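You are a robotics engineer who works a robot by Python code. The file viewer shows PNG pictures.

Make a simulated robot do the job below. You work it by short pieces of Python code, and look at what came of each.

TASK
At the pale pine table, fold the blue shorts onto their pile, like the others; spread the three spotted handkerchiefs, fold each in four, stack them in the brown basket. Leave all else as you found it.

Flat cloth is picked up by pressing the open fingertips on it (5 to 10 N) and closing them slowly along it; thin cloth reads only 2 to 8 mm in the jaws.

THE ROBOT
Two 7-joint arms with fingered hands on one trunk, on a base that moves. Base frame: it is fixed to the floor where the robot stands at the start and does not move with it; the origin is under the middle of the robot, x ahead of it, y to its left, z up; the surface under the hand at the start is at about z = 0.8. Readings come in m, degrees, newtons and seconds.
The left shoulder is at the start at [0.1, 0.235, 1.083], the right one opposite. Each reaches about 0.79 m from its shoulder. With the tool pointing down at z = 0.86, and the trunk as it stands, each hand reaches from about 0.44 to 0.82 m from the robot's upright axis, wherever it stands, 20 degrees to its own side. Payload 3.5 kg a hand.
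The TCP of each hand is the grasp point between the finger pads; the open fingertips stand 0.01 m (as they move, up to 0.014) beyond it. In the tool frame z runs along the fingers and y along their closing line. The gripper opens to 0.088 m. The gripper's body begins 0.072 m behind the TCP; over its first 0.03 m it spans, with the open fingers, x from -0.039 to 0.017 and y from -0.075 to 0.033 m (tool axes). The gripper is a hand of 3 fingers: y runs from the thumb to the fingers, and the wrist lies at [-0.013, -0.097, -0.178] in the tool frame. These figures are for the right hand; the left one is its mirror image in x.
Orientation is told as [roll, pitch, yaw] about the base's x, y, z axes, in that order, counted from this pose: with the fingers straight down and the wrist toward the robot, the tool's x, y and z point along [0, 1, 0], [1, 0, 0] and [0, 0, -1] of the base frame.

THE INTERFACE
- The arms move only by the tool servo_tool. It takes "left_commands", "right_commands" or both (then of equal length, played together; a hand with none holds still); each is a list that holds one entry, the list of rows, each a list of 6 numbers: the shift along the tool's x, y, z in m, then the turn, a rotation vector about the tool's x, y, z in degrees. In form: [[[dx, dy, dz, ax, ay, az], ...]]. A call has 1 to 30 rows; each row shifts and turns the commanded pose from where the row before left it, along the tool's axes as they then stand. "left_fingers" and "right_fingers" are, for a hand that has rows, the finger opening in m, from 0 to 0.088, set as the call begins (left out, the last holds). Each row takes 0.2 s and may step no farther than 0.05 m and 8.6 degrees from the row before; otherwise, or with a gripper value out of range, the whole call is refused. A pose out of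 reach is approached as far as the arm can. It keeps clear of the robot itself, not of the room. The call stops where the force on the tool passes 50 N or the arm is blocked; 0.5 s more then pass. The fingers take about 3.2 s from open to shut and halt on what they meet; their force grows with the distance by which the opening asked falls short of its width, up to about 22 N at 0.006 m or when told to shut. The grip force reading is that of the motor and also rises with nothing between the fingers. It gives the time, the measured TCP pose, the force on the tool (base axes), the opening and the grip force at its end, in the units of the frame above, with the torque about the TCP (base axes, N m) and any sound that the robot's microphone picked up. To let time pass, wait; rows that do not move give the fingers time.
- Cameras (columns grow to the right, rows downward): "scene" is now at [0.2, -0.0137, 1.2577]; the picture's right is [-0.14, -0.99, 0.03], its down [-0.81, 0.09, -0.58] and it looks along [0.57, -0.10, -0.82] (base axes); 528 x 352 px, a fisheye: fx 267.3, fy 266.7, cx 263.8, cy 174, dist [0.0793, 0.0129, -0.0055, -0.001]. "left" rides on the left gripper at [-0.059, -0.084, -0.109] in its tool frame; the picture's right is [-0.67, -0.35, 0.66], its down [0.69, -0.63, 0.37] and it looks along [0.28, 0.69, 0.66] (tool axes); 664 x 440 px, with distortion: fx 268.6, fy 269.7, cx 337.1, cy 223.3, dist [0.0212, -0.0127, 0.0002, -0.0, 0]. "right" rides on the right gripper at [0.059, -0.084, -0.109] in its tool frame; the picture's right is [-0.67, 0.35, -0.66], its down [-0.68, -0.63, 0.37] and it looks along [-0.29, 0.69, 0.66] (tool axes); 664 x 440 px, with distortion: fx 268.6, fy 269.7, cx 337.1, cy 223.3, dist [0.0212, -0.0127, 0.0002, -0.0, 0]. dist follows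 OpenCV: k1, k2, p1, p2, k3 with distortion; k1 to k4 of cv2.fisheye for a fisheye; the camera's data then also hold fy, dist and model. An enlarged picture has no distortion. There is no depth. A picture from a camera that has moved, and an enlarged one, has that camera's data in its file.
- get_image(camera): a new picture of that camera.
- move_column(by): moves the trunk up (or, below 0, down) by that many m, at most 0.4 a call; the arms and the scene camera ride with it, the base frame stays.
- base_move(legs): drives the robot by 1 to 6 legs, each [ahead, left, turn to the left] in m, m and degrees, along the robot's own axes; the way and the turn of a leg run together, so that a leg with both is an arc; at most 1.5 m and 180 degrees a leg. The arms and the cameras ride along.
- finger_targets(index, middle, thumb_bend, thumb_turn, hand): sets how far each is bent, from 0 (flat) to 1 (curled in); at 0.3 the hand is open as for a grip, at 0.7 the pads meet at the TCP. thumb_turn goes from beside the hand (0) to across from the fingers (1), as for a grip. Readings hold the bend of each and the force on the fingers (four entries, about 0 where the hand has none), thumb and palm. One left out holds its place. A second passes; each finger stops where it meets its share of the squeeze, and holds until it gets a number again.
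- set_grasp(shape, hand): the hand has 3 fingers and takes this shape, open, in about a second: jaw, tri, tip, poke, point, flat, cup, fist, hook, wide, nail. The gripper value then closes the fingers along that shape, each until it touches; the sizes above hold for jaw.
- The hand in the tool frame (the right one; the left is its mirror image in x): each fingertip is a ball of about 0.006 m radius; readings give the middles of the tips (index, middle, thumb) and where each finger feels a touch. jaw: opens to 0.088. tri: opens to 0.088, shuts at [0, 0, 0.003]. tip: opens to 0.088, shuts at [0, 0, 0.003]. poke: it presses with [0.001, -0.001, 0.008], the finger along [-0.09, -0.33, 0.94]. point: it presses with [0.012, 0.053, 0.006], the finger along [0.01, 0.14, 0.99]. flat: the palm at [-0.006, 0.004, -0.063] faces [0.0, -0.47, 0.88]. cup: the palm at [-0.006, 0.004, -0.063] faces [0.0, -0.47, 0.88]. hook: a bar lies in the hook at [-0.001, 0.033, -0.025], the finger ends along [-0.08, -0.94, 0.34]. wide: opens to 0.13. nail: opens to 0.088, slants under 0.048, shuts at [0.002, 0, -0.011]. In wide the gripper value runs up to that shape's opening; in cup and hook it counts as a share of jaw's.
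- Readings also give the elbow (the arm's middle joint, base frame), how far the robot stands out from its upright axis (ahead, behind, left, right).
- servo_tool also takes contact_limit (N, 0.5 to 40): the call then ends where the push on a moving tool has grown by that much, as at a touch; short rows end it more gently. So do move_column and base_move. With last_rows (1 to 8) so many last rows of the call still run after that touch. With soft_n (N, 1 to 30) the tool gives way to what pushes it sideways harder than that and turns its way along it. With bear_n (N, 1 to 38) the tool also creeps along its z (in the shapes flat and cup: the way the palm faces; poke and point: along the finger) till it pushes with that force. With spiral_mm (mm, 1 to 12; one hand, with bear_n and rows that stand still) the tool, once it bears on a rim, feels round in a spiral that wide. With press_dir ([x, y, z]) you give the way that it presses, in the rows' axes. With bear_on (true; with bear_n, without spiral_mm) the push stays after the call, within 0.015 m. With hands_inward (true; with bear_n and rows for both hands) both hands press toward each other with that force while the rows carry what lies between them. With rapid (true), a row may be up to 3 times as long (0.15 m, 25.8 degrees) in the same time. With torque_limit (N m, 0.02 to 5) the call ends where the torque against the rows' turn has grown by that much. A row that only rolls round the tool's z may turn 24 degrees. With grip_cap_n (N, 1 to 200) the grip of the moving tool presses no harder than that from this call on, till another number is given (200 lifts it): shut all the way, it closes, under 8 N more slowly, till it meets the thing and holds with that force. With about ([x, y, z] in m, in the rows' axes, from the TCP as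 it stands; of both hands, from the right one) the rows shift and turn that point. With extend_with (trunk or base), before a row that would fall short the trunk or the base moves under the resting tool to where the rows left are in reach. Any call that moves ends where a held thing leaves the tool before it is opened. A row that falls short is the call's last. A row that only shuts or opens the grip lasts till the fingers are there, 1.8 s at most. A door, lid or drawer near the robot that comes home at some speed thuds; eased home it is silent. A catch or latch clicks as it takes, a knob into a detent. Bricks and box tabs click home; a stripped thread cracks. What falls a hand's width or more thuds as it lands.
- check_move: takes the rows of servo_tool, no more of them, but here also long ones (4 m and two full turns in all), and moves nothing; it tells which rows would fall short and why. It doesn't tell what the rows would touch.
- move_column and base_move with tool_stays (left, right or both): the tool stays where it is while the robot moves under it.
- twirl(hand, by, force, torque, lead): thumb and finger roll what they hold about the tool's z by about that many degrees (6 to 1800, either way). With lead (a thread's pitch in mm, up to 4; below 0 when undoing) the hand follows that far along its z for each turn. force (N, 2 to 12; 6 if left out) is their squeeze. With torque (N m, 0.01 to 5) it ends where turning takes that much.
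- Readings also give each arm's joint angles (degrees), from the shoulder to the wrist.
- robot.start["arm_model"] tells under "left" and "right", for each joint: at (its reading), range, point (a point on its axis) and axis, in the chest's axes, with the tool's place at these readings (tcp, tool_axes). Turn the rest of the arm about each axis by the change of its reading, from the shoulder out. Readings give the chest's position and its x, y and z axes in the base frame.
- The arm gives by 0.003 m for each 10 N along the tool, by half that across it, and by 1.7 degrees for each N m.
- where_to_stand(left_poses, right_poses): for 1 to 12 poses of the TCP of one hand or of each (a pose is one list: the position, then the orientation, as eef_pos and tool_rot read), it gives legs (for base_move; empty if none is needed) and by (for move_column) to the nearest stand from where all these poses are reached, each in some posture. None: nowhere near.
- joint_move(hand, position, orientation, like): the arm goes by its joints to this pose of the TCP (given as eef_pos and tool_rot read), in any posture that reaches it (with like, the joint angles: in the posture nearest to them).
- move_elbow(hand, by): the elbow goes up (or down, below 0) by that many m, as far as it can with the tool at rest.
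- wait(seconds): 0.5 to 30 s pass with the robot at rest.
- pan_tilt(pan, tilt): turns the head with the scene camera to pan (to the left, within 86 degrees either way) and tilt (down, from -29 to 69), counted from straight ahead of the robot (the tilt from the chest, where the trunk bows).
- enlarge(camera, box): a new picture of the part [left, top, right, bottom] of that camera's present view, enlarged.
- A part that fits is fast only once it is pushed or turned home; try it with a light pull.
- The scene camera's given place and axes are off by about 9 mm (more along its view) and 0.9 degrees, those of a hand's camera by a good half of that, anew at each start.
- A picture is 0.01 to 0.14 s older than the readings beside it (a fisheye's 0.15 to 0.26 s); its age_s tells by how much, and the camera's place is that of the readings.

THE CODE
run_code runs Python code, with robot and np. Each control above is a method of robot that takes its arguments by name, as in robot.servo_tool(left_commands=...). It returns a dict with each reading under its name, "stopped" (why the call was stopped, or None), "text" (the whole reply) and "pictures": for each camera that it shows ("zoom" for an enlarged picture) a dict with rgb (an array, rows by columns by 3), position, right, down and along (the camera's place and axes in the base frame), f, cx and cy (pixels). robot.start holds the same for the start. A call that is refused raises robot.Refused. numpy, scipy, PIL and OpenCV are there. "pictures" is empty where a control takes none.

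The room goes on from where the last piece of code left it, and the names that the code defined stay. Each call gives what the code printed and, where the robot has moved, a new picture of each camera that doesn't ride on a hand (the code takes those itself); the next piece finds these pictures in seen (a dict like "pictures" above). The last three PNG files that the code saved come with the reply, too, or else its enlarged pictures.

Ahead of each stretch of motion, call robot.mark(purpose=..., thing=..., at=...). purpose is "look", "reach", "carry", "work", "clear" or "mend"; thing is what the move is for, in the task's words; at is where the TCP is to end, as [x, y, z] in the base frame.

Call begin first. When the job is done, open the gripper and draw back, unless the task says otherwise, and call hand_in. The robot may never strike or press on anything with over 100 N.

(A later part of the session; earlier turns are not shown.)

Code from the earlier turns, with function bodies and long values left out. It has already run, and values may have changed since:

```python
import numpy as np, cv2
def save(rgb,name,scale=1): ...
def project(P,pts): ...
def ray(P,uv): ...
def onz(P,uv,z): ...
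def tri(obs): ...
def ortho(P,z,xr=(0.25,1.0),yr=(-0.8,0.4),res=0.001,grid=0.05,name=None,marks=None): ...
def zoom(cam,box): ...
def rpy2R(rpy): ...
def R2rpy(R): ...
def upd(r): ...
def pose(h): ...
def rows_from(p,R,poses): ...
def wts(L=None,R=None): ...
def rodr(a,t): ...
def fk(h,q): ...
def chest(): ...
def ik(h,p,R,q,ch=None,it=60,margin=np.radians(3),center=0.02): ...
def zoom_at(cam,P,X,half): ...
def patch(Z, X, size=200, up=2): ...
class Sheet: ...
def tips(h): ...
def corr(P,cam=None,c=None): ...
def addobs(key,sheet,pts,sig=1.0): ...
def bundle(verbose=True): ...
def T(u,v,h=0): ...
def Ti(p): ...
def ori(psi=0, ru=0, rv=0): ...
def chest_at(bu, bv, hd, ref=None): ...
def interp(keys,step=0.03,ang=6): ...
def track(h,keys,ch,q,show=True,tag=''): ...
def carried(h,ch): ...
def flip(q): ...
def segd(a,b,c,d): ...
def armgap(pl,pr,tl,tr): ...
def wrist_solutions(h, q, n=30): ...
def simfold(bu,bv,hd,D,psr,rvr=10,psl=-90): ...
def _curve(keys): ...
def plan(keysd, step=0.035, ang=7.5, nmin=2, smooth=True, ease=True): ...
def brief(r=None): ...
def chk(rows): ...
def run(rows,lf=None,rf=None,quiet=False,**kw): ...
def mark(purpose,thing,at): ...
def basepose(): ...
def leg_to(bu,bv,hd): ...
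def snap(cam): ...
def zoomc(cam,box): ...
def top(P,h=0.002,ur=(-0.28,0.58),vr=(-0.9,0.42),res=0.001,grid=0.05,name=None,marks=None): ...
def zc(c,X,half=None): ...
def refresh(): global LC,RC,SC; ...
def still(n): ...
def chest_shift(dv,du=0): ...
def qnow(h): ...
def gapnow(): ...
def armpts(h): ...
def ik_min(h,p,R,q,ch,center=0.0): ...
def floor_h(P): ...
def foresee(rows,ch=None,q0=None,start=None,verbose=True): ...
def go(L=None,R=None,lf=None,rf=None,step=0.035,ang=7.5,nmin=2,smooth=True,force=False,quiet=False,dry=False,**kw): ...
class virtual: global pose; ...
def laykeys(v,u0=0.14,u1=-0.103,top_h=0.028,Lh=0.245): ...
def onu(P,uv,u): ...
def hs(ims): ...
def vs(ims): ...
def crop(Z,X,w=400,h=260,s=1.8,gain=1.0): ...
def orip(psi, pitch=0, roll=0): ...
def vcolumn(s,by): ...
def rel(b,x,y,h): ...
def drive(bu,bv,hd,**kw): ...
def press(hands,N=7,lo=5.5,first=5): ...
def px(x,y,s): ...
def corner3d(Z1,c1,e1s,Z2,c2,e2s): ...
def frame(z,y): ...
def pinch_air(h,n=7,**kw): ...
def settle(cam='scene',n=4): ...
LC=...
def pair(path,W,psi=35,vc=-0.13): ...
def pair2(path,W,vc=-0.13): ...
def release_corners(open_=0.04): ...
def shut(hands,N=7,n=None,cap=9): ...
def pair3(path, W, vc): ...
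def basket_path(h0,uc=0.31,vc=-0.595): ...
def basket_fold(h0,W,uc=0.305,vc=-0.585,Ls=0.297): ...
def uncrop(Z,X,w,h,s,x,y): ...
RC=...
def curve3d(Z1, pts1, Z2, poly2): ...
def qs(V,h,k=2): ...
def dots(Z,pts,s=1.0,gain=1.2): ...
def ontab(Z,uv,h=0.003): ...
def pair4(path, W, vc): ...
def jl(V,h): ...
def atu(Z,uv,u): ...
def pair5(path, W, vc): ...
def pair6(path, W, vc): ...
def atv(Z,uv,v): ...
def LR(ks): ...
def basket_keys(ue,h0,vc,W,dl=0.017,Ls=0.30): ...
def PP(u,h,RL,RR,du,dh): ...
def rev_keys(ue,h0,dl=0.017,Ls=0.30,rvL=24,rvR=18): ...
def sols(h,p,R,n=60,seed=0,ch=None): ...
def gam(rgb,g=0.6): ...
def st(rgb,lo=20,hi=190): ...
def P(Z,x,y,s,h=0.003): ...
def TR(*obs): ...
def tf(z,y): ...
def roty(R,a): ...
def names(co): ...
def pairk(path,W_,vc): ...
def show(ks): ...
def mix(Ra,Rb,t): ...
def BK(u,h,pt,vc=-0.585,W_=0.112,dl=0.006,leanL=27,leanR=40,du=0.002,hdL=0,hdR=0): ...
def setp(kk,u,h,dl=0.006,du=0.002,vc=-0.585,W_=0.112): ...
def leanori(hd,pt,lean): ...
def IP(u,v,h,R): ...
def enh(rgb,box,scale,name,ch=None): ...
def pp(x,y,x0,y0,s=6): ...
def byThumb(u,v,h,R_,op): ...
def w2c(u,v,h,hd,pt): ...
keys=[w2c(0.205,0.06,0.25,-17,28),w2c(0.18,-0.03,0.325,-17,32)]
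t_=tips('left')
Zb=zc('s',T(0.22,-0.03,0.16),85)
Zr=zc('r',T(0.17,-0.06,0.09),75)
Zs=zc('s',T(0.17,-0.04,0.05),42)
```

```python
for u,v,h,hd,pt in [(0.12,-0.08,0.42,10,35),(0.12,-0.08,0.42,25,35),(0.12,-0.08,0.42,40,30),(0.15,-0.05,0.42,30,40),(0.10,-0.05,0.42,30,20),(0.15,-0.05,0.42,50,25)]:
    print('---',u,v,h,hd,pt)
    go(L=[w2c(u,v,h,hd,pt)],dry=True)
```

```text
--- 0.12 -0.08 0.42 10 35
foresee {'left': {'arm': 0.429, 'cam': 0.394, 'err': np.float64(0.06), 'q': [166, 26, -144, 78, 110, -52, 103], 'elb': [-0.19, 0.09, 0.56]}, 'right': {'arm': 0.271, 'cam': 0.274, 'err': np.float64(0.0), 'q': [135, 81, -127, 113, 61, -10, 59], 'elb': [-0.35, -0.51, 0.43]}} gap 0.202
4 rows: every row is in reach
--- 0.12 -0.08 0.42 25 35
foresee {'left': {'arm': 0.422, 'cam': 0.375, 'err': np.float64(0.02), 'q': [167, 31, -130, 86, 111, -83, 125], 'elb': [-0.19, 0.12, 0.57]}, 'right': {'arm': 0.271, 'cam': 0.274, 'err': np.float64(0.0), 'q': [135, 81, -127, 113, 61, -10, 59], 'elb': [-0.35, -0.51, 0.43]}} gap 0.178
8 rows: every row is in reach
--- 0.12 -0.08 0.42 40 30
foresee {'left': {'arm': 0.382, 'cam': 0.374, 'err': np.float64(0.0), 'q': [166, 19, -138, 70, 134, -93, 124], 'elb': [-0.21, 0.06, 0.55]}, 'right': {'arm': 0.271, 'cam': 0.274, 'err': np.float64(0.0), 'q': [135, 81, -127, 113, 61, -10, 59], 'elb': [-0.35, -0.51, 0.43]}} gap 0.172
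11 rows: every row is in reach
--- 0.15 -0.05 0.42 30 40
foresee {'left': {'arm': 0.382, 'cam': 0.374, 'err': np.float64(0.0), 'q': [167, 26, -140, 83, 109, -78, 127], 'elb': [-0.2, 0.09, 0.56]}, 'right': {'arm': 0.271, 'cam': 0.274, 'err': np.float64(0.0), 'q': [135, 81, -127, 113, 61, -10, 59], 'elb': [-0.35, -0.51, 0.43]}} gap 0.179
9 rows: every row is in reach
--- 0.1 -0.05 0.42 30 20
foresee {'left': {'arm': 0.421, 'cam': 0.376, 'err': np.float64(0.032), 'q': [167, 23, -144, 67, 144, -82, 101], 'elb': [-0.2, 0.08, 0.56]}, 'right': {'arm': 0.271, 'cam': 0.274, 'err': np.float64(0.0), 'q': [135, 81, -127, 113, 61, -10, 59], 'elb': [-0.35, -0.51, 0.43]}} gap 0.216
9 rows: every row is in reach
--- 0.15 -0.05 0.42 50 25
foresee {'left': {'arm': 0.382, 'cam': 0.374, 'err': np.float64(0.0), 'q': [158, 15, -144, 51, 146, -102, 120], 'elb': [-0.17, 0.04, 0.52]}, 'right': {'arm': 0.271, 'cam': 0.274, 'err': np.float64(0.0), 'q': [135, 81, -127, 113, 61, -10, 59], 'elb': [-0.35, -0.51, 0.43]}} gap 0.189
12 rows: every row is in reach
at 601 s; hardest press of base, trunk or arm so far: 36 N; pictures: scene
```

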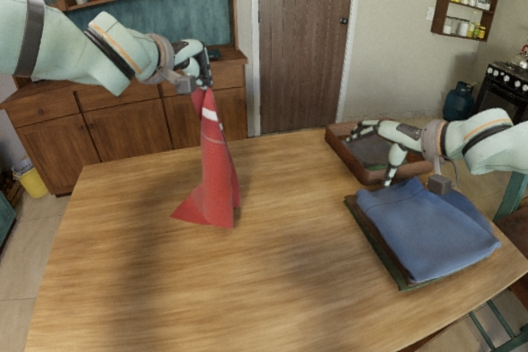

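```python
for path in [[(0.15,0.03,0.38,-5,32),(0.11,0.06,0.415,10,32)],
             [(0.15,0.03,0.38,-5,32),(0.11,0.06,0.415,10,32),(0.17,0.08,0.32,10,30),(0.25,0.11,0.2,8,28),(0.33,0.14,0.11,5,26)],
             [(0.15,0.05,0.38,0,35),(0.12,0.10,0.415,20,38)],
             [(0.15,0.05,0.38,0,35),(0.12,0.10,0.415,20,38),(0.18,0.11,0.32,15,34),(0.26,0.13,0.2,8,30),(0.33,0.15,0.11,0,28)]]:
    print('---',path[-1])
    go(L=[w2c(*k) for k in path],dry=True)
print([ (j['range']) for j in robot.start['arm_model']['left']['joints']] if 'joints' in robot.start['arm_model']['left'] else robot.start['arm_model']['left'].keys())
```

```text
--- (0.11, 0.06, 0.415, 10, 32)
foresee {'left': {'arm': 0.421, 'cam': 0.38, 'err': np.float64(0.07), 'q': [165, 55, -144, 99, 79, -49, 110], 'elb': [-0.16, 0.24, 0.55]}, 'right': {'arm': 0.271, 'cam': 0.274, 'err': np.float64(0.0), 'q': [135, 81, -127, 113, 61, -10, 59], 'elb': [-0.35, -0.51, 0.43]}} gap 0.254
6 rows: every row is in reach
--- (0.33, 0.14, 0.11, 5, 26)
foresee {'left': {'arm': 0.227, 'cam': 0.171, 'err': np.float64(0.062), 'q': [115, 40, -141, 54, 50, -16, 115], 'elb': [-0.02, 0.18, 0.35]}, 'right': {'arm': 0.271, 'cam': 0.274, 'err': np.float64(0.0), 'q': [135, 81, -127, 113, 61, -10, 59], 'elb': [-0.35, -0.51, 0.43]}} gap 0.250
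23 rows: every row is in reach
--- (0.12, 0.1, 0.415, 20, 38)
foresee {'left': {'arm': 0.382, 'cam': 0.377, 'err': np.float64(0.045), 'q': [166, 57, -144, 105, 75, -67, 127], 'elb': [-0.16, 0.25, 0.55]}, 'right': {'arm': 0.271, 'cam': 0.274, 'err': np.float64(0.0), 'q': [135, 81, -127, 113, 61, -10, 59], 'elb': [-0.35, -0.51, 0.43]}} gap 0.252
8 rows: every row is in reach
--- (0.33, 0.15, 0.11, 0, 28)
foresee {'left': {'arm': 0.222, 'cam': 0.167, 'err': np.float64(0.045), 'q': [112, 45, -133, 54, 31, -13, 120], 'elb': [-0.02, 0.21, 0.34]}, 'right': {'arm': 0.271, 'cam': 0.274, 'err': np.float64(0.0), 'q': [135, 81, -127, 113, 61, -10, 59], 'elb': [-0.35, -0.51, 0.43]}} gap 0.250
25 rows: every row is in reach
dict_keys(['at', 'range', 'point', 'axis', 'slides', 'tcp', 'tool_axes'])
at 601 s; hardest press of base, trunk or arm so far: 36 N; pictures: scene
```

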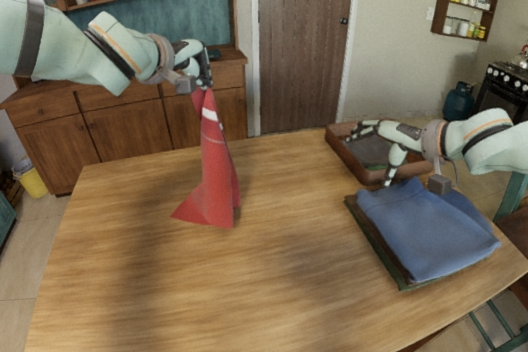

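```python
keys=[w2c(0.15,0.025,0.385,-3,34),w2c(0.115,0.07,0.425,14,36)]
mark('carry','red handkerchief',T(0.115,0.07,0.425))
go(L=keys,step=0.025,ang=6)
r=drive(-0.485,-0.13,0)
brief()
t_=tips('left'); print(np.linalg.norm(t_[:2]-t_[2],axis=1))
refresh()
Zb=zc('s',T(0.115,0.07,0.2),100); save(st(Zb['rgb'],10,190),'b.png',2)
save(RC['rgb'],'c.png',1.5)
```

```text
l uvh [0.1525 0.0313 0.426 ] rpy [ -0. -36.  -1.] F [0.2, -1.2, -0.1] open 0.0 grip 9.1 ff [0.0, 0.0, 0.0, 0.0, 0.0, 0.0] q [ 169   65 -133  109   85  -70  113]
r uvh [ 0.0479 -0.3369  0.2104] rpy [  0.  -24.9  20.5] F [0.2, 0.5, 0.2] open 0.0862 grip 0.1 ff [0.0, 0.0, 0.1, 0.0, 0.1, 0.2] q [ 135   82 -126  113   61  -10   60]
t 603.2 base [0.1093, -0.013, -22.2] chest [0.1504, -0.0291, 1.0774]
   left joints allow a turn about the tool's z of : [140.0, -70.0]
   hardest press of base, trunk or arm so far : 36 N
   stops so far : 2
base (array([-0.4874, -0.1296]), np.float64(0.05000000000000071)) stopped: None []
l uvh [0.1151 0.0695 0.4258] rpy [ -0.  -36.   14.2] F [1.6, -0.7, 0.8] open 0.0 grip 8.6 ff [0.0, 0.0, 0.0, 0.0, 0.0, 0.1] q [ 169   65 -133  109   85  -70  113]
r uvh [ 0.1102 -0.3128  0.2103] rpy [ -0.  -24.9  35.7] F [-0.3, 0.7, 1.0] open 0.0862 grip 0.0 ff [0.1, 0.0, 0.0, 0.0, 0.1, 0.0] q [ 135   82 -126  113   61  -10   60]
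t 605.2 base [0.0849, -0.1346, -7.1] chest [0.1318, -0.1411, 1.0774]
[0.0075 0.0094]
at 606 s; hardest press of base, trunk or arm so far: 36 N; pictures: scene, b.png, c.png
```

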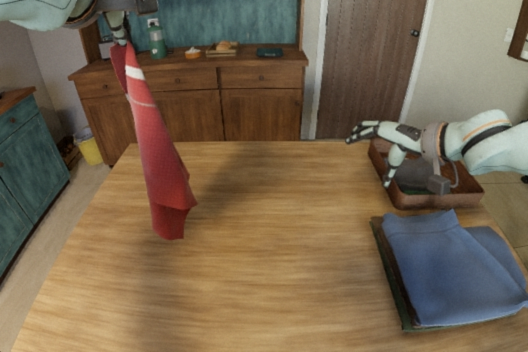

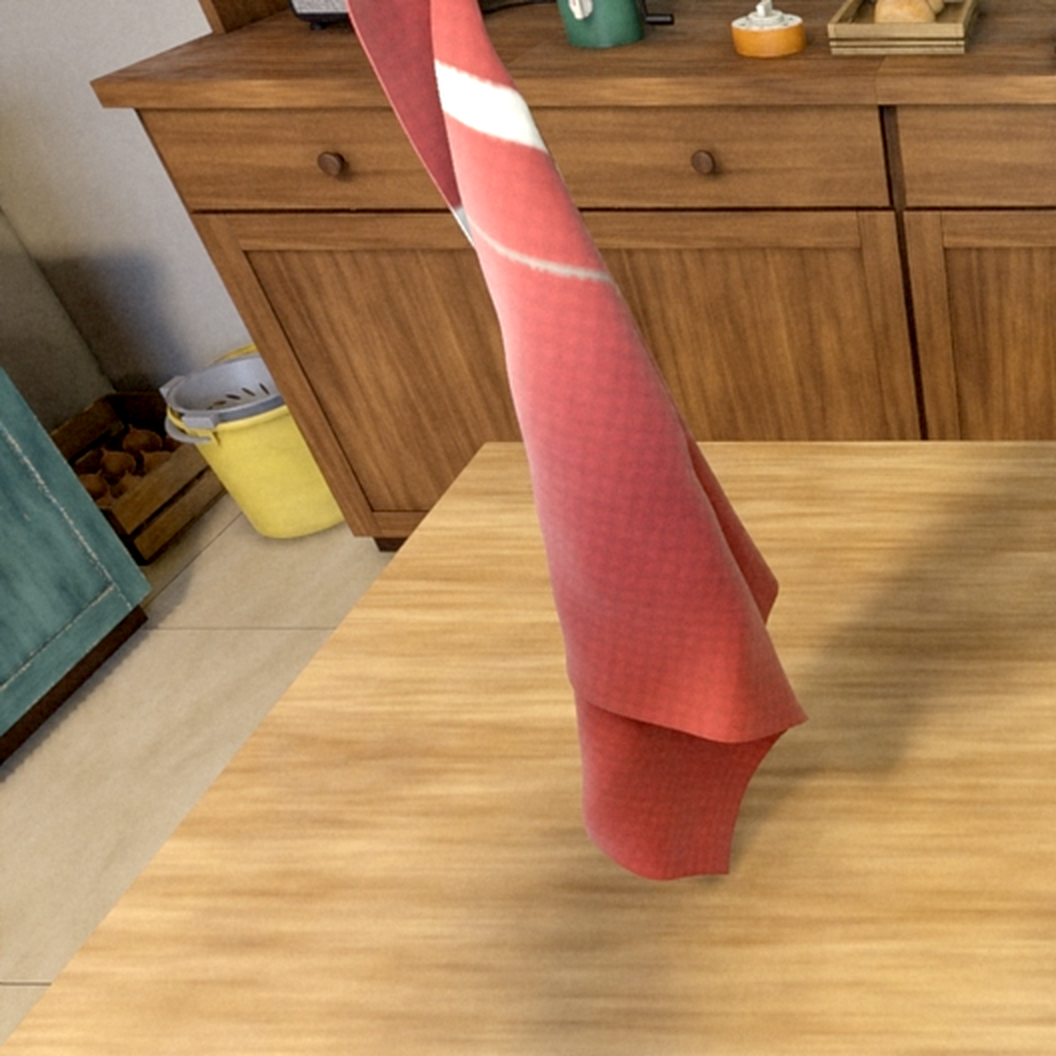

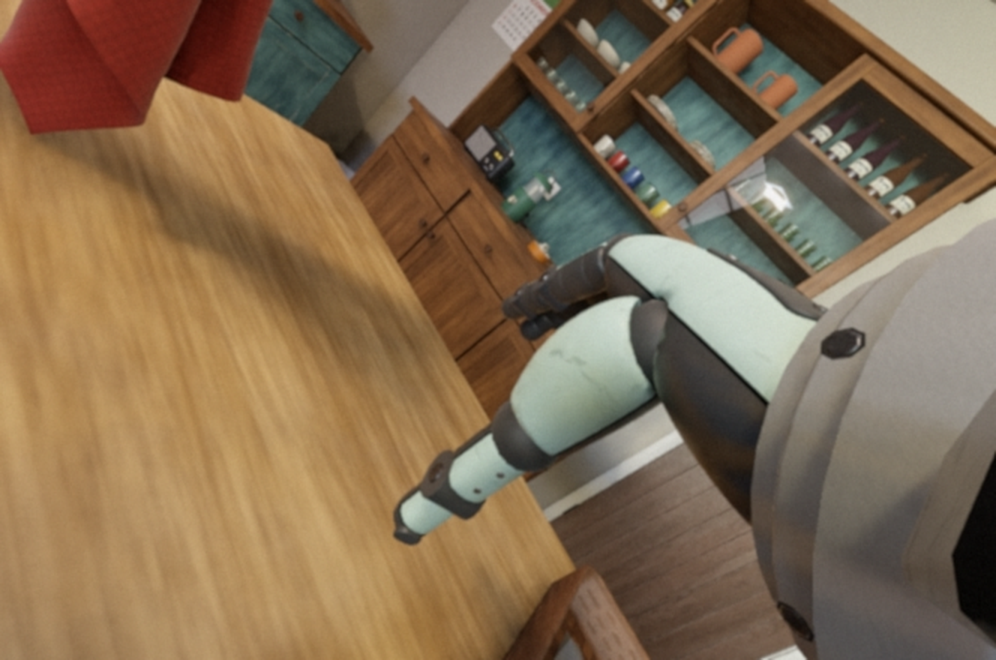

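```python
Zs=zc('s',T(0.11,0.06,0.09),45); save(st(Zs['rgb'],5,150),'a.png',2)
Zl=zc('l',pose('left')[0]+[0,0,-0.02],80); save(st(Zl['rgb'],5,200),'b.png',2)
Zr=robot.enlarge(camera='right',box=[0,0,210,140])['pictures']['zoom']
print(Zr.keys(), Zs.keys())
save(st(Zr['rgb'],5,150),'c.png',2)
```

```text
dict_keys(['position', 'right', 'down', 'along', 'f', 'cx', 'cy', 'age_s', 'rgb']) dict_keys(['position', 'right', 'down', 'along', 'f', 'cx', 'cy', 'age_s', 'rgb', 'cam', 'raw'])
at 609 s; hardest press of base, trunk or arm so far: 36 N; pictures: a.png, b.png, c.png
```

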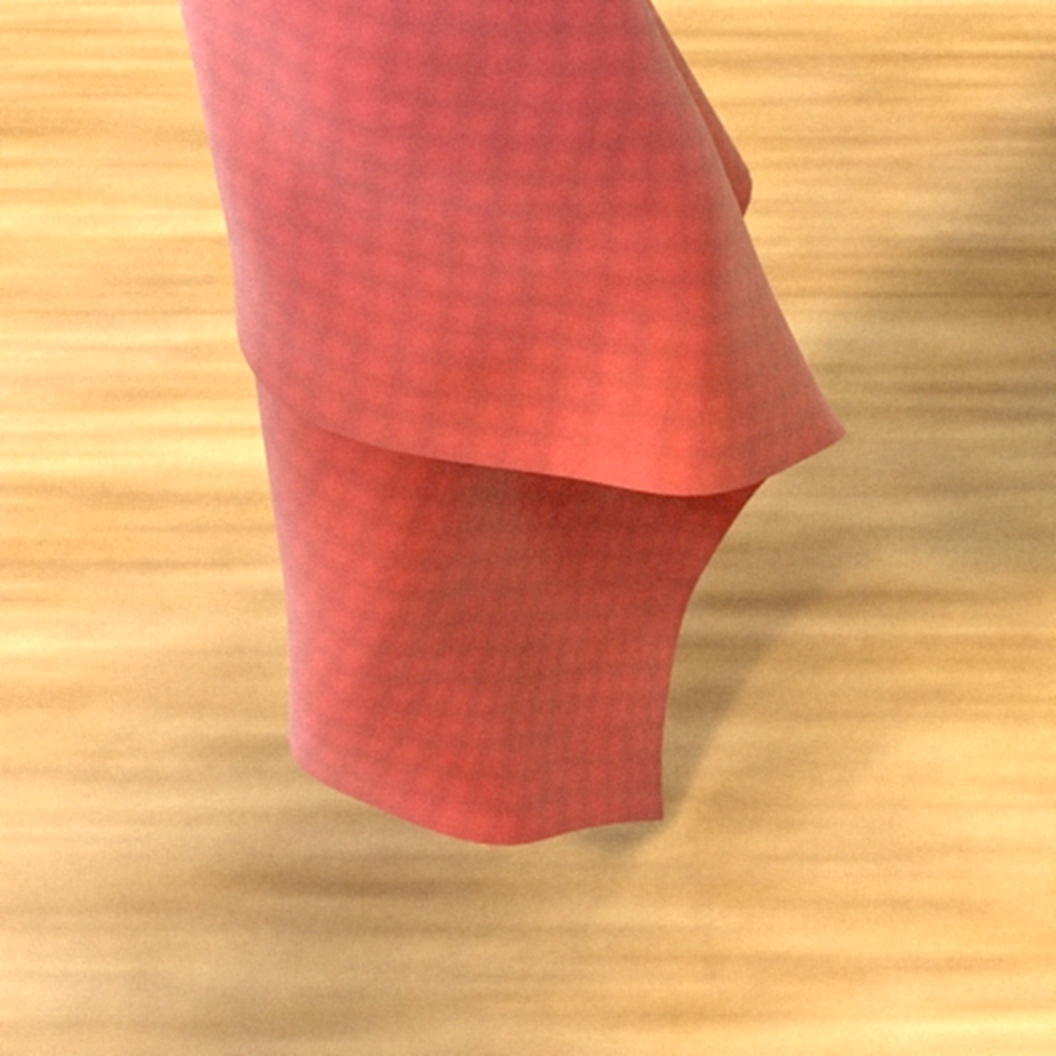

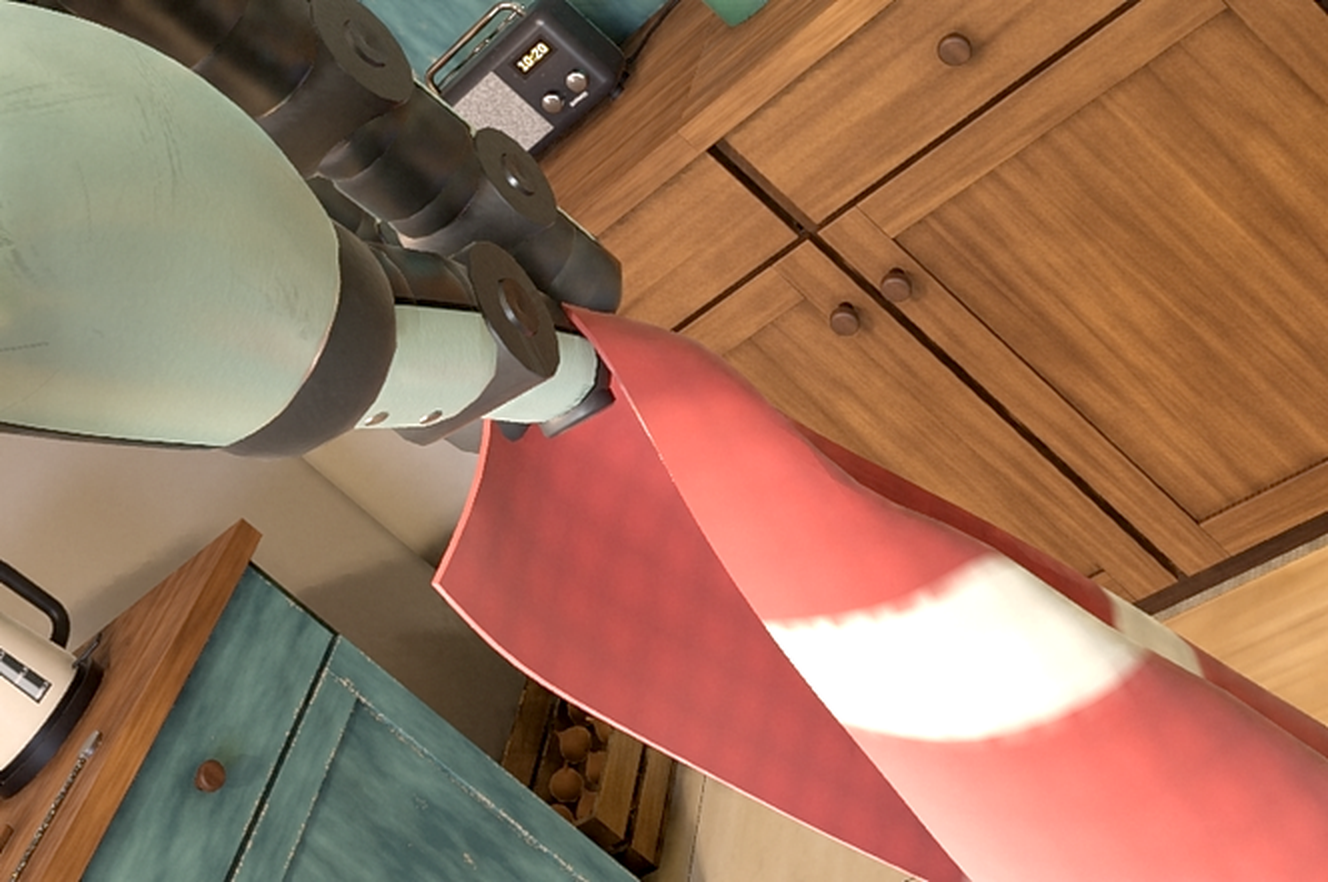

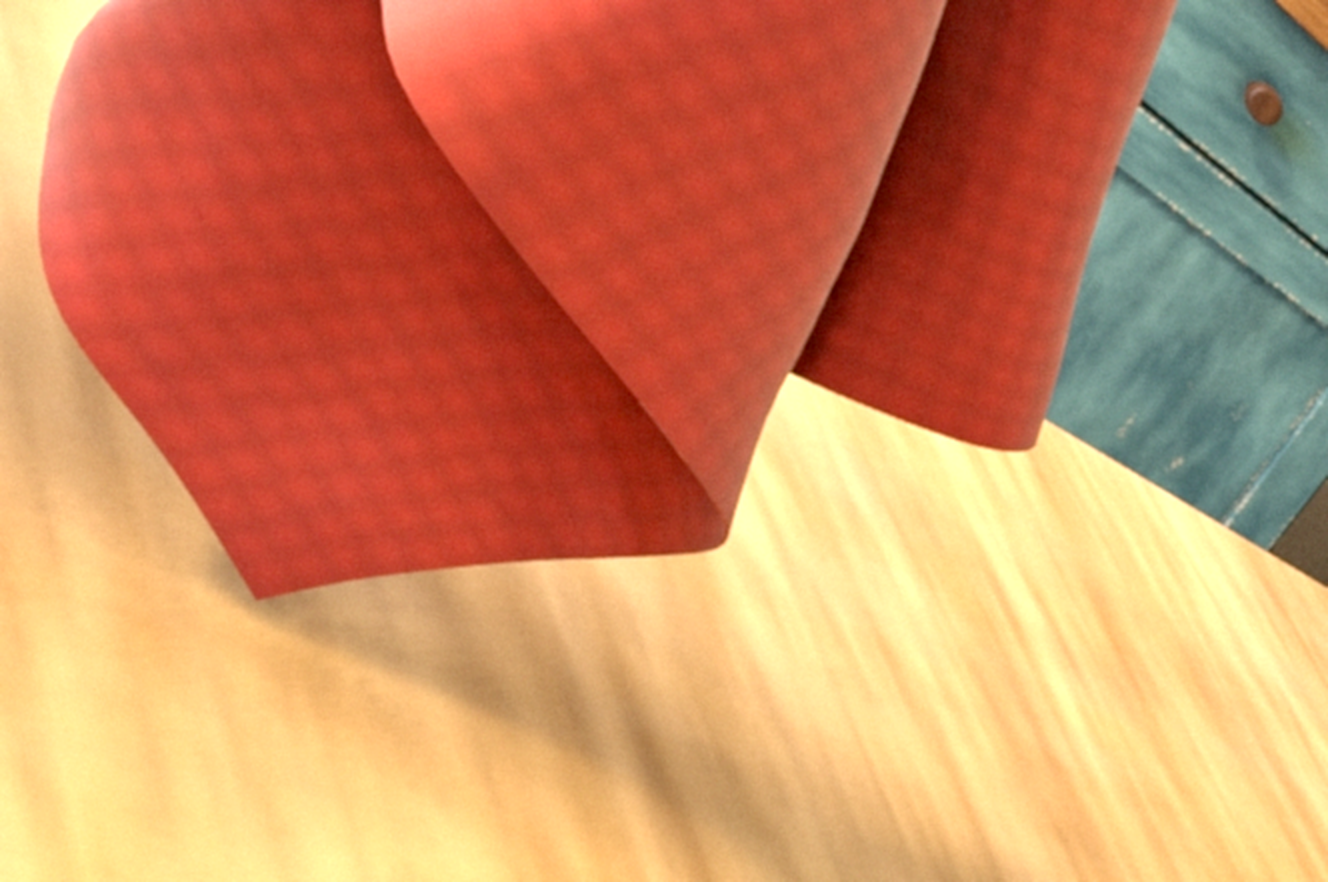

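```python
Zr=zc('r',T(0.115,0.05,0.09),105); save(st(Zr['rgb'],5,150),'c.png',2)
Zs=zc('s',T(0.11,0.06,0.09),45); save(st(Zs['rgb'],5,150),'a.png',2)
```

```text
at 609 s; hardest press of base, trunk or arm so far: 36 N; pictures: c.png, a.png
```

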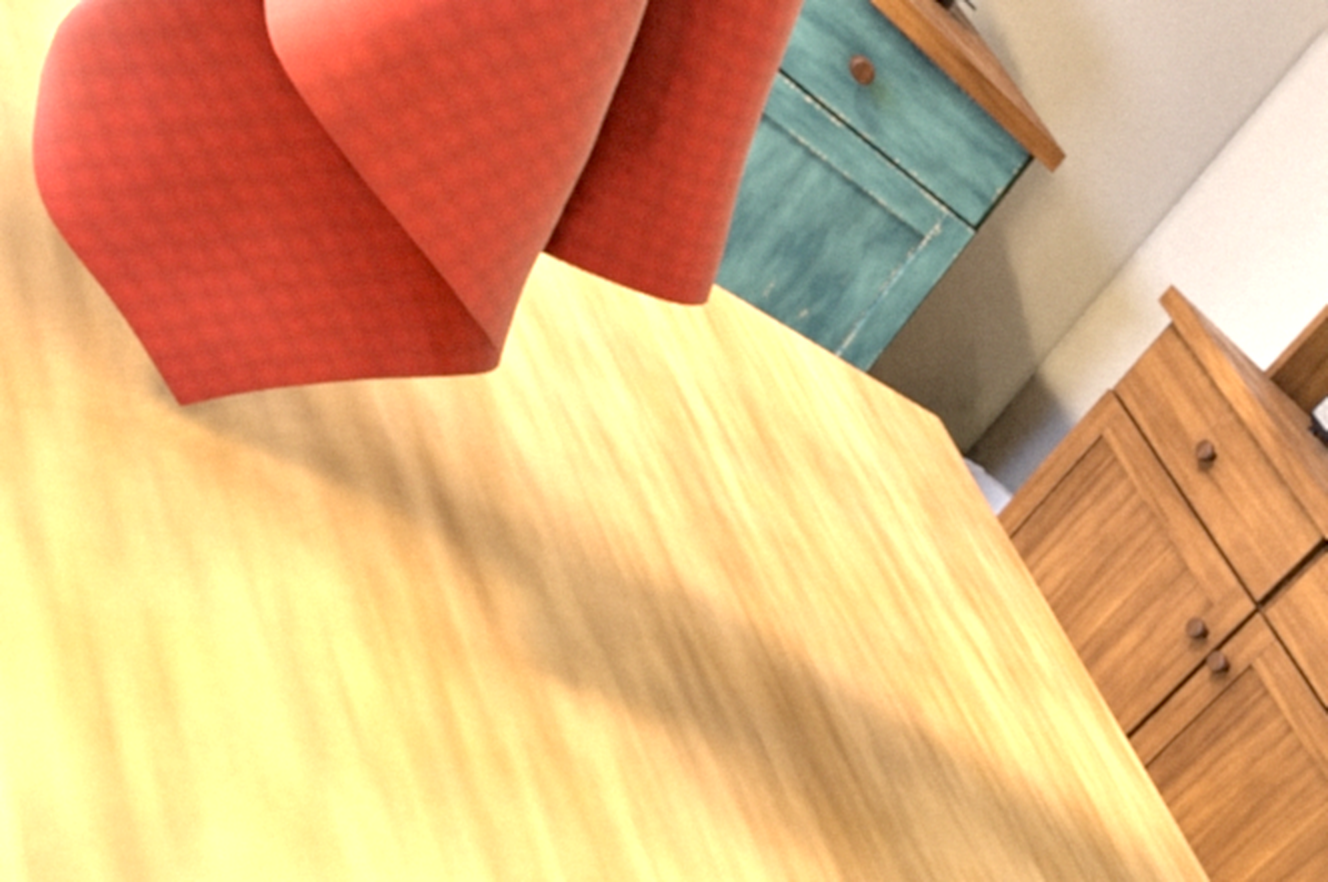

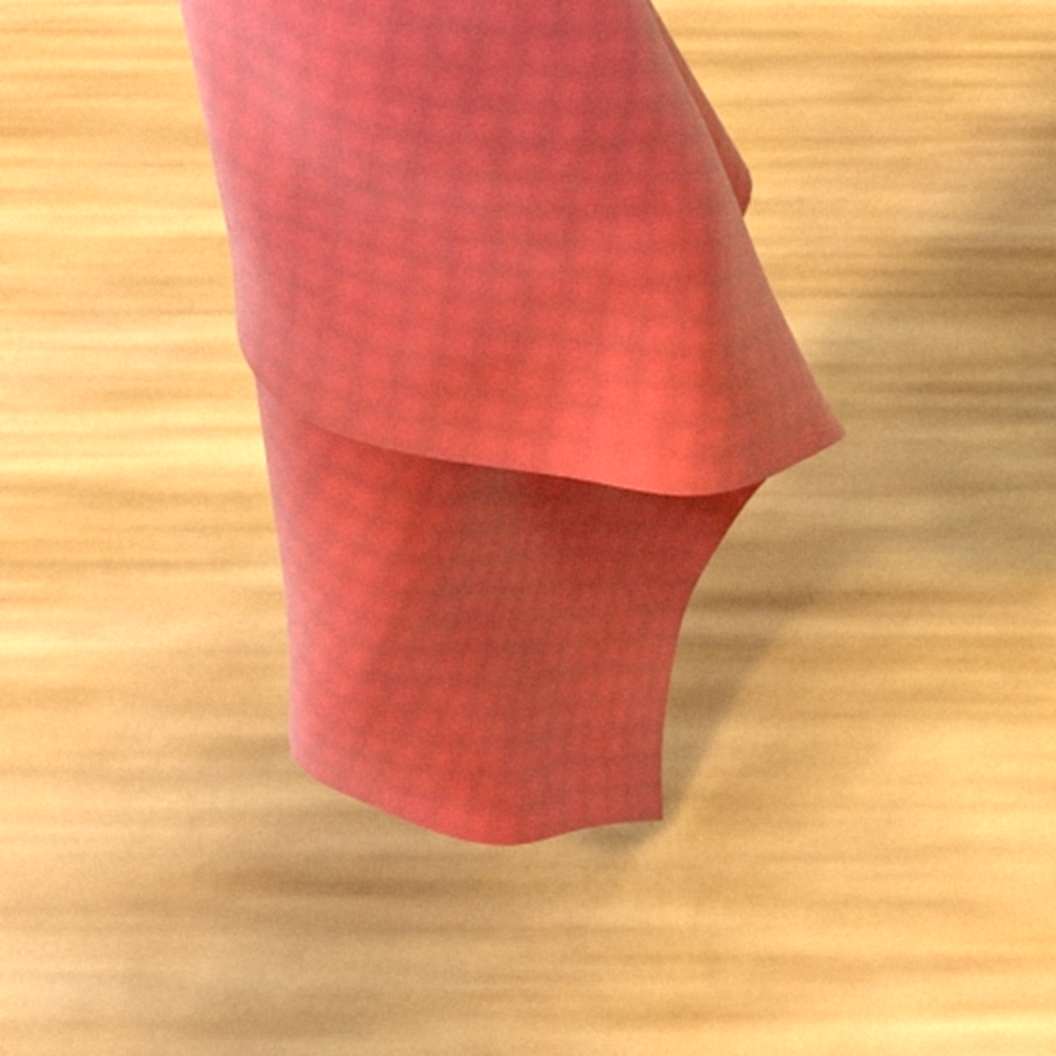

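```python
print('C3',TR((Zs,px(663,820,2)),(Zr,px(182,405,2))))
print('fold',TR((Zs,px(845,433,2)),(Zr,px(499,365,2))))
rD=[px(x,y,2) for x,y in [(182,405),(250,390),(350,379),(440,375),(495,370)]]
sD=[px(x,y,2) for x,y in [(662,740),(672,660),(692,585),(730,520),(763,482)]]
for o in curve3d(Zs,sD,Zr,rD): print(o)
rD2=[px(x,y,2) for x,y in [(499,352),(440,275),(380,200),(320,125),(280,65),(266,25),(264,0)]]
sD2=[px(x,y,2) for x,y in [(800,460),(760,482),(700,495),(620,487),(520,470),(400,453),(320,428),(260,380)]]
for o in curve3d(Zs,sD2,Zr,rD2): print(o)
rE=[px(x,y,2) for x,y in [(182,405),(140,335),(100,280),(55,225),(35,170),(40,90)]]
sE=[px(x,y,2) for x,y in [(600,828),(510,845),(430,828),(350,797),(295,755)]]
print('other edge')
for o in curve3d(Zs,sE,Zr,rE): print(o)
print('far lobe',TR((Zs,px(751,195,2)),(Zr,px(708,298,2))))
```

```text
C3 (array([0.0997, 0.056 , 0.0058]), [[-0.3, -2.4], [-2.3, 0.4]])
fold (array([0.1348, 0.0117, 0.0841]), [[-0.0, -0.2], [-0.2, 0.0]])
(array([0.1098, 0.0561, 0.018 ]), 0.4)
(array([0.1209, 0.0542, 0.0305]), 0.6)
(array([0.1308, 0.0499, 0.0429]), 0.6)
(array([0.137 , 0.0408, 0.0561]), 0.6)
(array([0.1386, 0.0325, 0.0658]), 0.1)
(array([0.1007, 0.0089, 0.1111]), 0.3)
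(array([0.0697, 0.0046, 0.1374]), 0.2)
(array([0.0774, 0.0191, 0.1261]), 0.6)
(array([0.0756, 0.0319, 0.1301]), 0.2)
(array([0.1385, 0.0823, 0.0695]), 0.5)
(array([0.1901, 0.1366, 0.022 ]), 0.6)
(array([0.2042, 0.1619, 0.0161]), 10.6)
(array([0.2179, 0.1806, 0.0187]), 27.1)
other edge
(array([ 0.1055,  0.0733, -0.0062]), 2.1)
(array([ 0.1142,  0.0995, -0.0239]), 1.6)
(array([0.0676, 0.085 , 0.0441]), 0.5)
(array([0.0671, 0.0975, 0.0543]), 0.4)
(array([0.0724, 0.1082, 0.0602]), 19.8)
far lobe (array([0.1746, 0.0328, 0.1205]), [[0.8, -12.9], [-9.4, 1.4]])
at 609 s; hardest press of base, trunk or arm so far: 36 N; pictures: none, as the robot has not moved
```

```python
PA=[(0.085,0.02,0.432,22,34),(0.06,-0.04,0.43,28,30),(0.075,-0.05,0.40,28,30),(0.125,-0.035,0.345,28,30),(0.21,-0.003,0.262,26,30),(0.295,0.03,0.185,22,30)]
kl=[(T(*k[:3]),orip(*k[3:])) for k in PA]
for n in (2,4,6):
    go(L=kl[:n],dry=True)
print(robot.start['arm_model']['left']['range'])
```

```text
foresee {'left': {'arm': 0.521, 'cam': 0.472, 'err': np.float64(0.0), 'q': [167, 45, -118, 98, 116, -101, 132], 'elb': [-0.25, 0.13, 0.57]}, 'right': {'arm': 0.271, 'cam': 0.214, 'err': np.float64(0.0), 'q': [134, 81, -126, 112, 61, -10, 59], 'elb': [-0.23, -0.58, 0.43]}} gap 0.229
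4 rows: every row is in reach
foresee {'left': {'arm': 0.451, 'cam': 0.397, 'err': np.float64(0.0), 'q': [155, 40, -122, 96, 103, -93, 137], 'elb': [-0.2, 0.12, 0.54]}, 'right': {'arm': 0.271, 'cam': 0.214, 'err': np.float64(0.0), 'q': [134, 81, -126, 112, 61, -10, 59], 'elb': [-0.23, -0.58, 0.43]}} gap 0.166
11 rows: every row is in reach
foresee {'left': {'arm': 0.291, 'cam': 0.237, 'err': np.float64(0.0), 'q': [123, 34, -123, 65, 72, -63, 122], 'elb': [-0.1, 0.12, 0.39]}, 'right': {'arm': 0.271, 'cam': 0.214, 'err': np.float64(0.0), 'q': [134, 81, -126, 112, 61, -10, 59], 'elb': [-0.23, -0.58, 0.43]}} gap 0.160
18 rows: every row is in reach
[[-66.0, 170.0], [-23.0, 147.0], [-147.0, 147.0], [2.0, 144.0], [-164.0, 164.0], [-164.0, 164.0], [-172.0, 172.0]]
at 609 s; hardest press of base, trunk or arm so far: 36 N; pictures: scene
```

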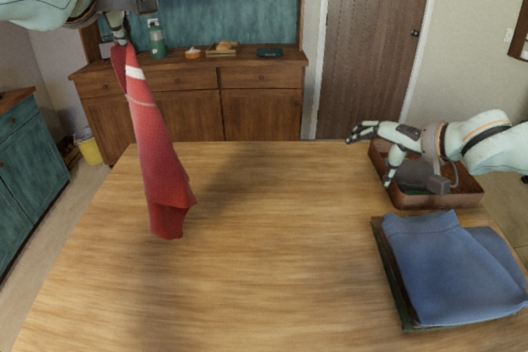

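```python
mark('work','red handkerchief',kl[-1][0])
go(L=kl[:2],step=0.022,ang=5)
t_=tips('left'); print(np.linalg.norm(t_[:2]-t_[2],axis=1))
refresh()
Zs=zc('s',T(0.06,-0.04,0.14),85); save(st(Zs['rgb'],5,170),'a.png',2)
save(st(RC['rgb'],5,200),'c.png',1.5)
```

```text
l uvh [ 0.0596 -0.0404  0.4298] rpy [ -0.  -29.9  28. ] F [2.8, 0.9, 0.5] open 0.0 grip 8.7 ff [0.0, 0.0, 0.0, 0.1, 0.0, 0.0] q [ 161   48 -108   99  116 -111  136]
r uvh [ 0.11   -0.3128  0.2104] rpy [ -0.  -24.9  35.7] F [0.2, 0.9, 0.9] open 0.0862 grip 0.2 ff [0.1, 0.1, 0.0, 0.1, 0.1, 0.1] q [ 135   82 -126  113   61  -10   60]
t 610.6 base [0.0849, -0.1345, -7.1] chest [0.1316, -0.1413, 1.0774]
   left joints allow a turn about the tool's z of : [140.0, -50.0]
   hardest press of base, trunk or arm so far : 36 N
   stops so far : 2
[0.0074 0.0086]
at 611 s; hardest press of base, trunk or arm so far: 36 N; pictures: scene, a.png, c.png
```

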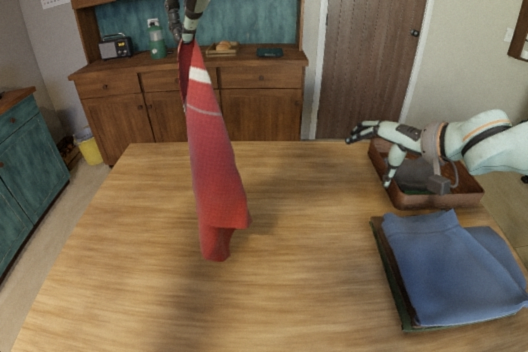

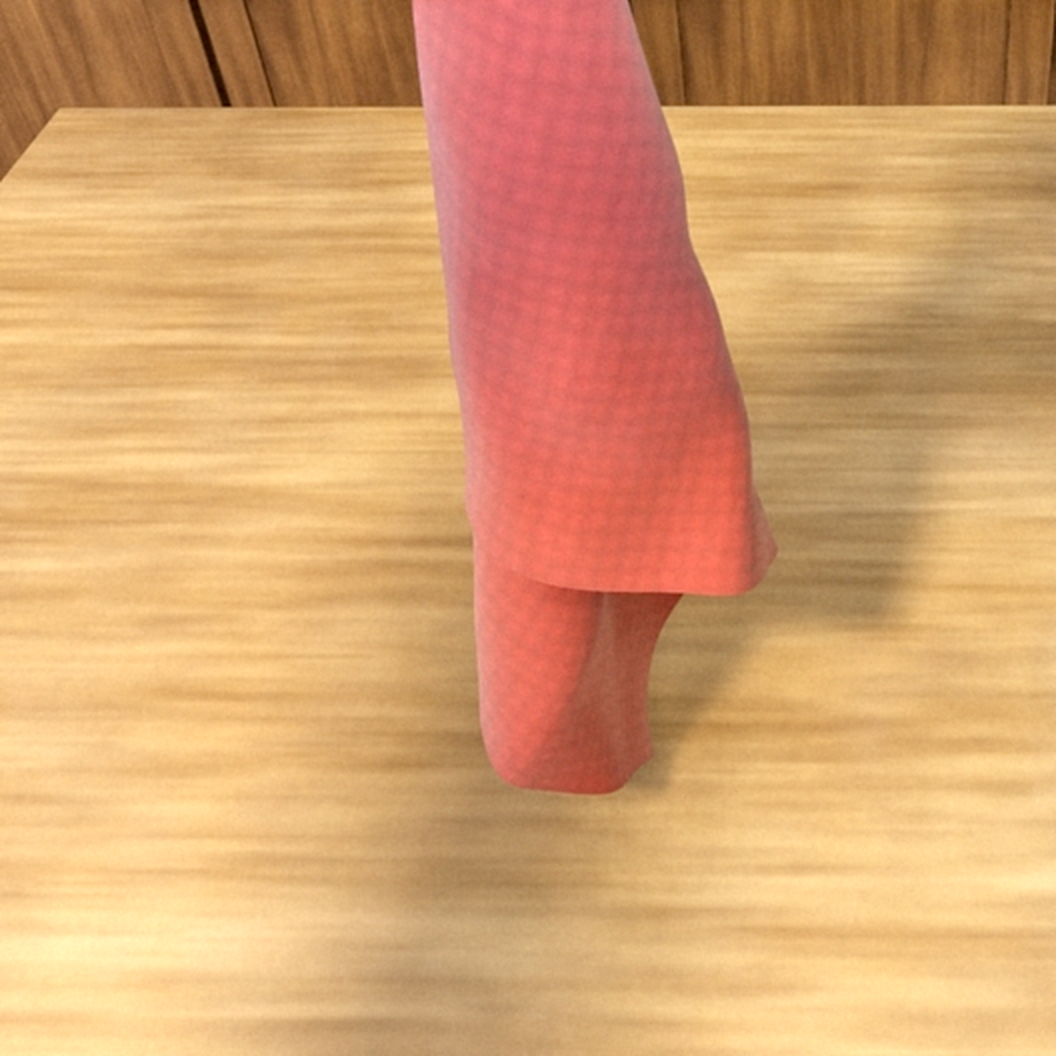

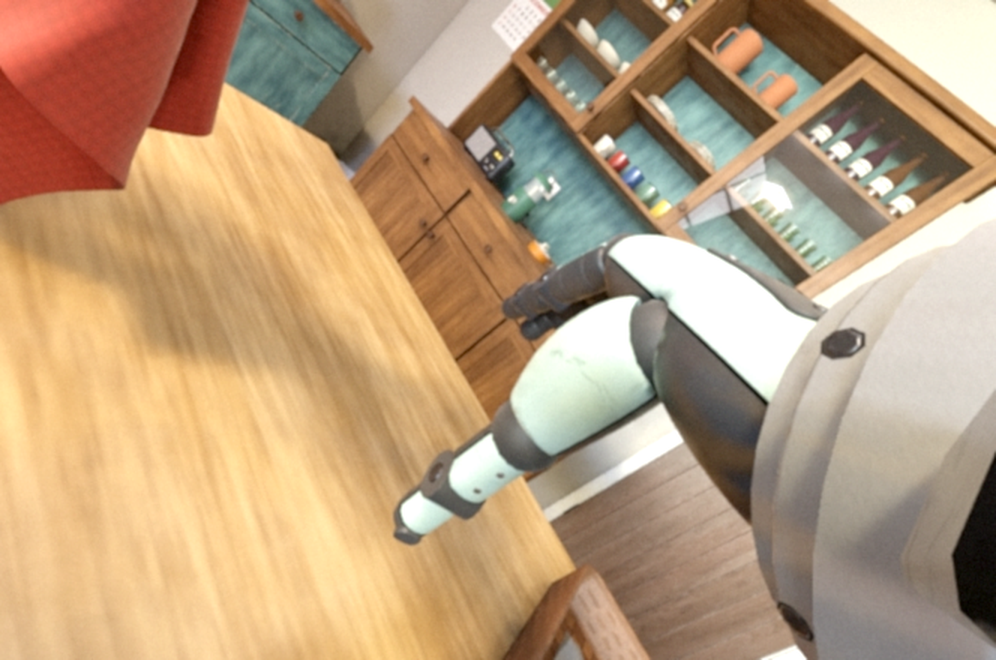

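```python
PA=[(0.078,-0.042,0.40,28,30),(0.128,-0.036,0.345,28,30),(0.212,-0.022,0.262,26,30),(0.295,-0.008,0.185,22,30)]
kl=[(T(*k[:3]),orip(*k[3:])) for k in PA]
mark('work','red handkerchief',kl[-1][0])
go(L=kl,step=0.022,ang=5)
t_=tips('left'); print(np.linalg.norm(t_[:2]-t_[2],axis=1))
refresh()
Zs=zc('s',T(0.15,0.0,0.04),70); save(st(Zs['rgb'],5,190),'a.png',2)
save(st(LC['rgb'],5,200),'b.png',1.5)
save(st(RC['rgb'],5,200),'c.png',1.5)
```

```text
l uvh [ 0.296  -0.0071  0.1858] rpy [  0.3 -30.1  22.2] F [-0.2, 0.3, 0.6] open 0.0 grip 9.5 ff [0.0, 0.1, 0.0, 0.0, 0.0, 0.0] q [ 117   33 -108   62   69  -74  119]
r uvh [ 0.1101 -0.313   0.2106] rpy [ -0.  -24.9  35.7] F [-0.5, 1.1, 0.5] open 0.0862 grip 0.0 ff [0.1, 0.0, 0.1, 0.0, 0.1, 0.0] q [ 135   82 -126  114   61  -11   60]
t 615.9 base [0.0849, -0.1345, -7.1] chest [0.1326, -0.1415, 1.0771]
   left joints allow a turn about the tool's z of : [50.0, -40.0]
   hardest press of base, trunk or arm so far : 36 N
   stops so far : 2
[0.0074 0.0086]
at 616 s; hardest press of base, trunk or arm so far: 36 N; pictures: scene, a.png, b.png, c.png
```

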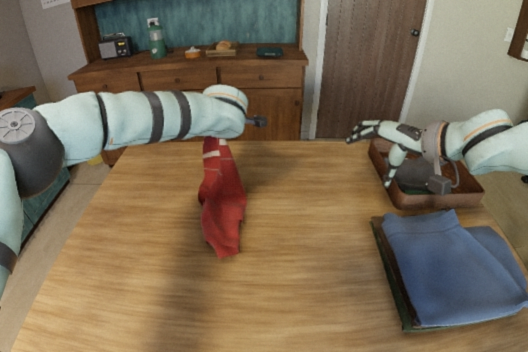

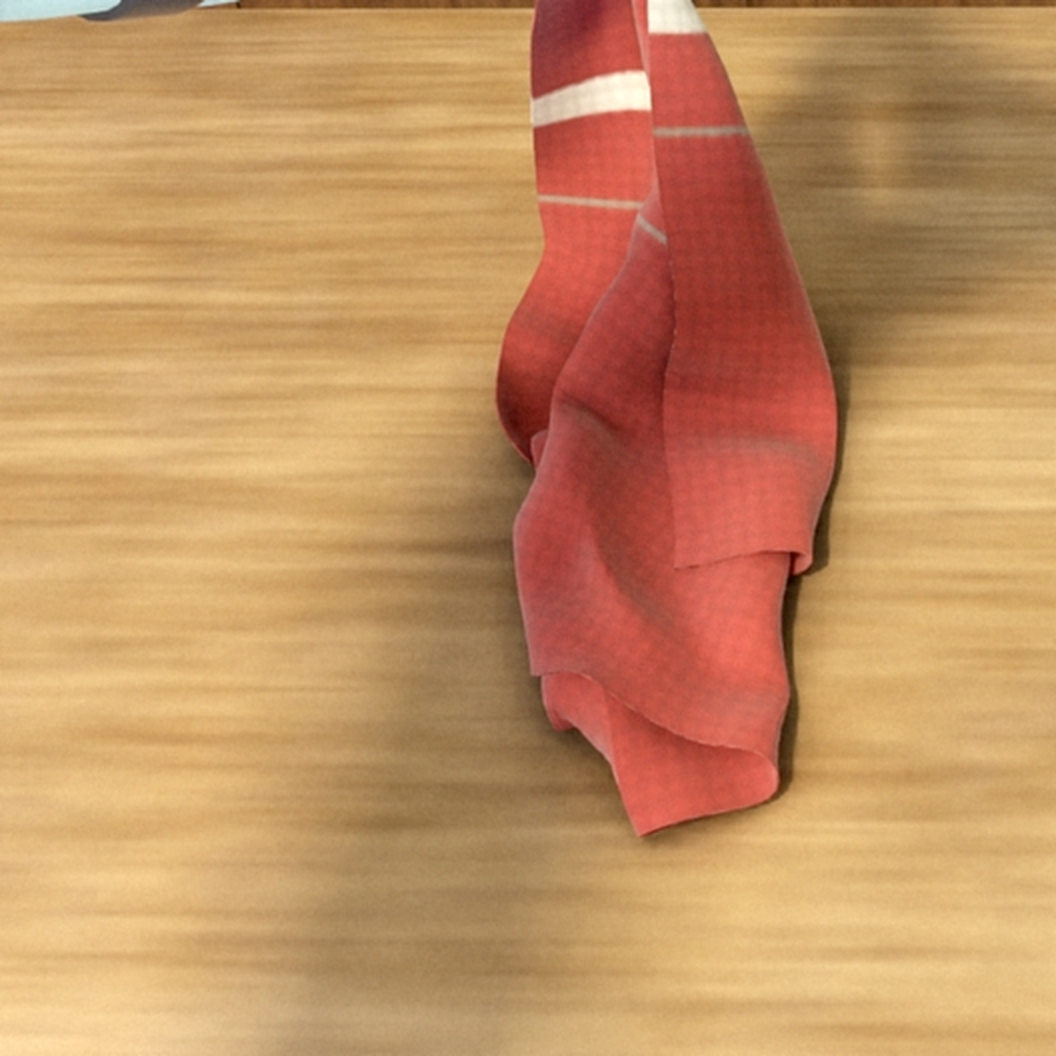

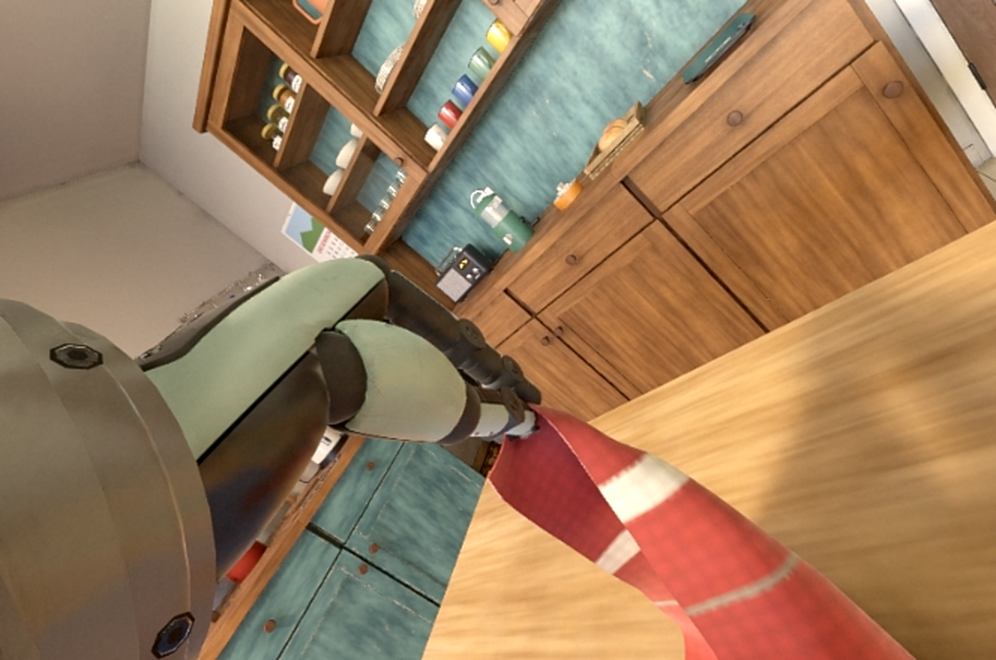

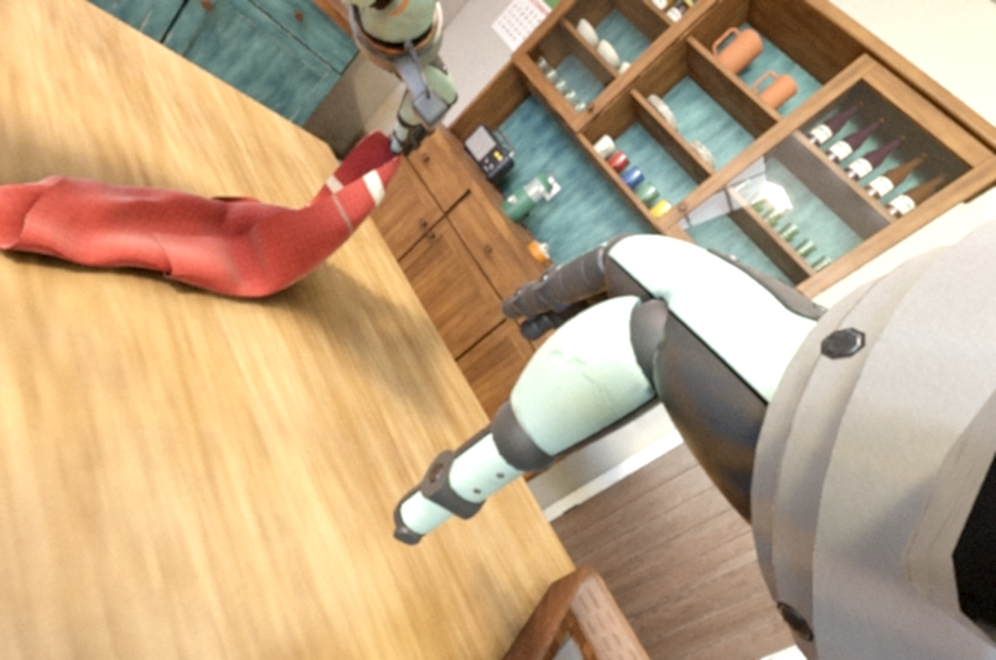

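```python
c=P(Zs,675,568,2,0.018); print(c)
Zs4=zc('s',T(c[0]+0.01,c[1]-0.015,0.018),22); save(st(Zs4['rgb'],20,170),'a.png',2)
Zr4=zc('r',T(c[0]+0.01,c[1]-0.015,0.018),55); save(st(Zr4['rgb'],20,190),'b.png',2)
```

```text
[ 0.1391 -0.0356  0.018 ]
at 616 s; hardest press of base, trunk or arm so far: 36 N; pictures: a.png, b.png
```

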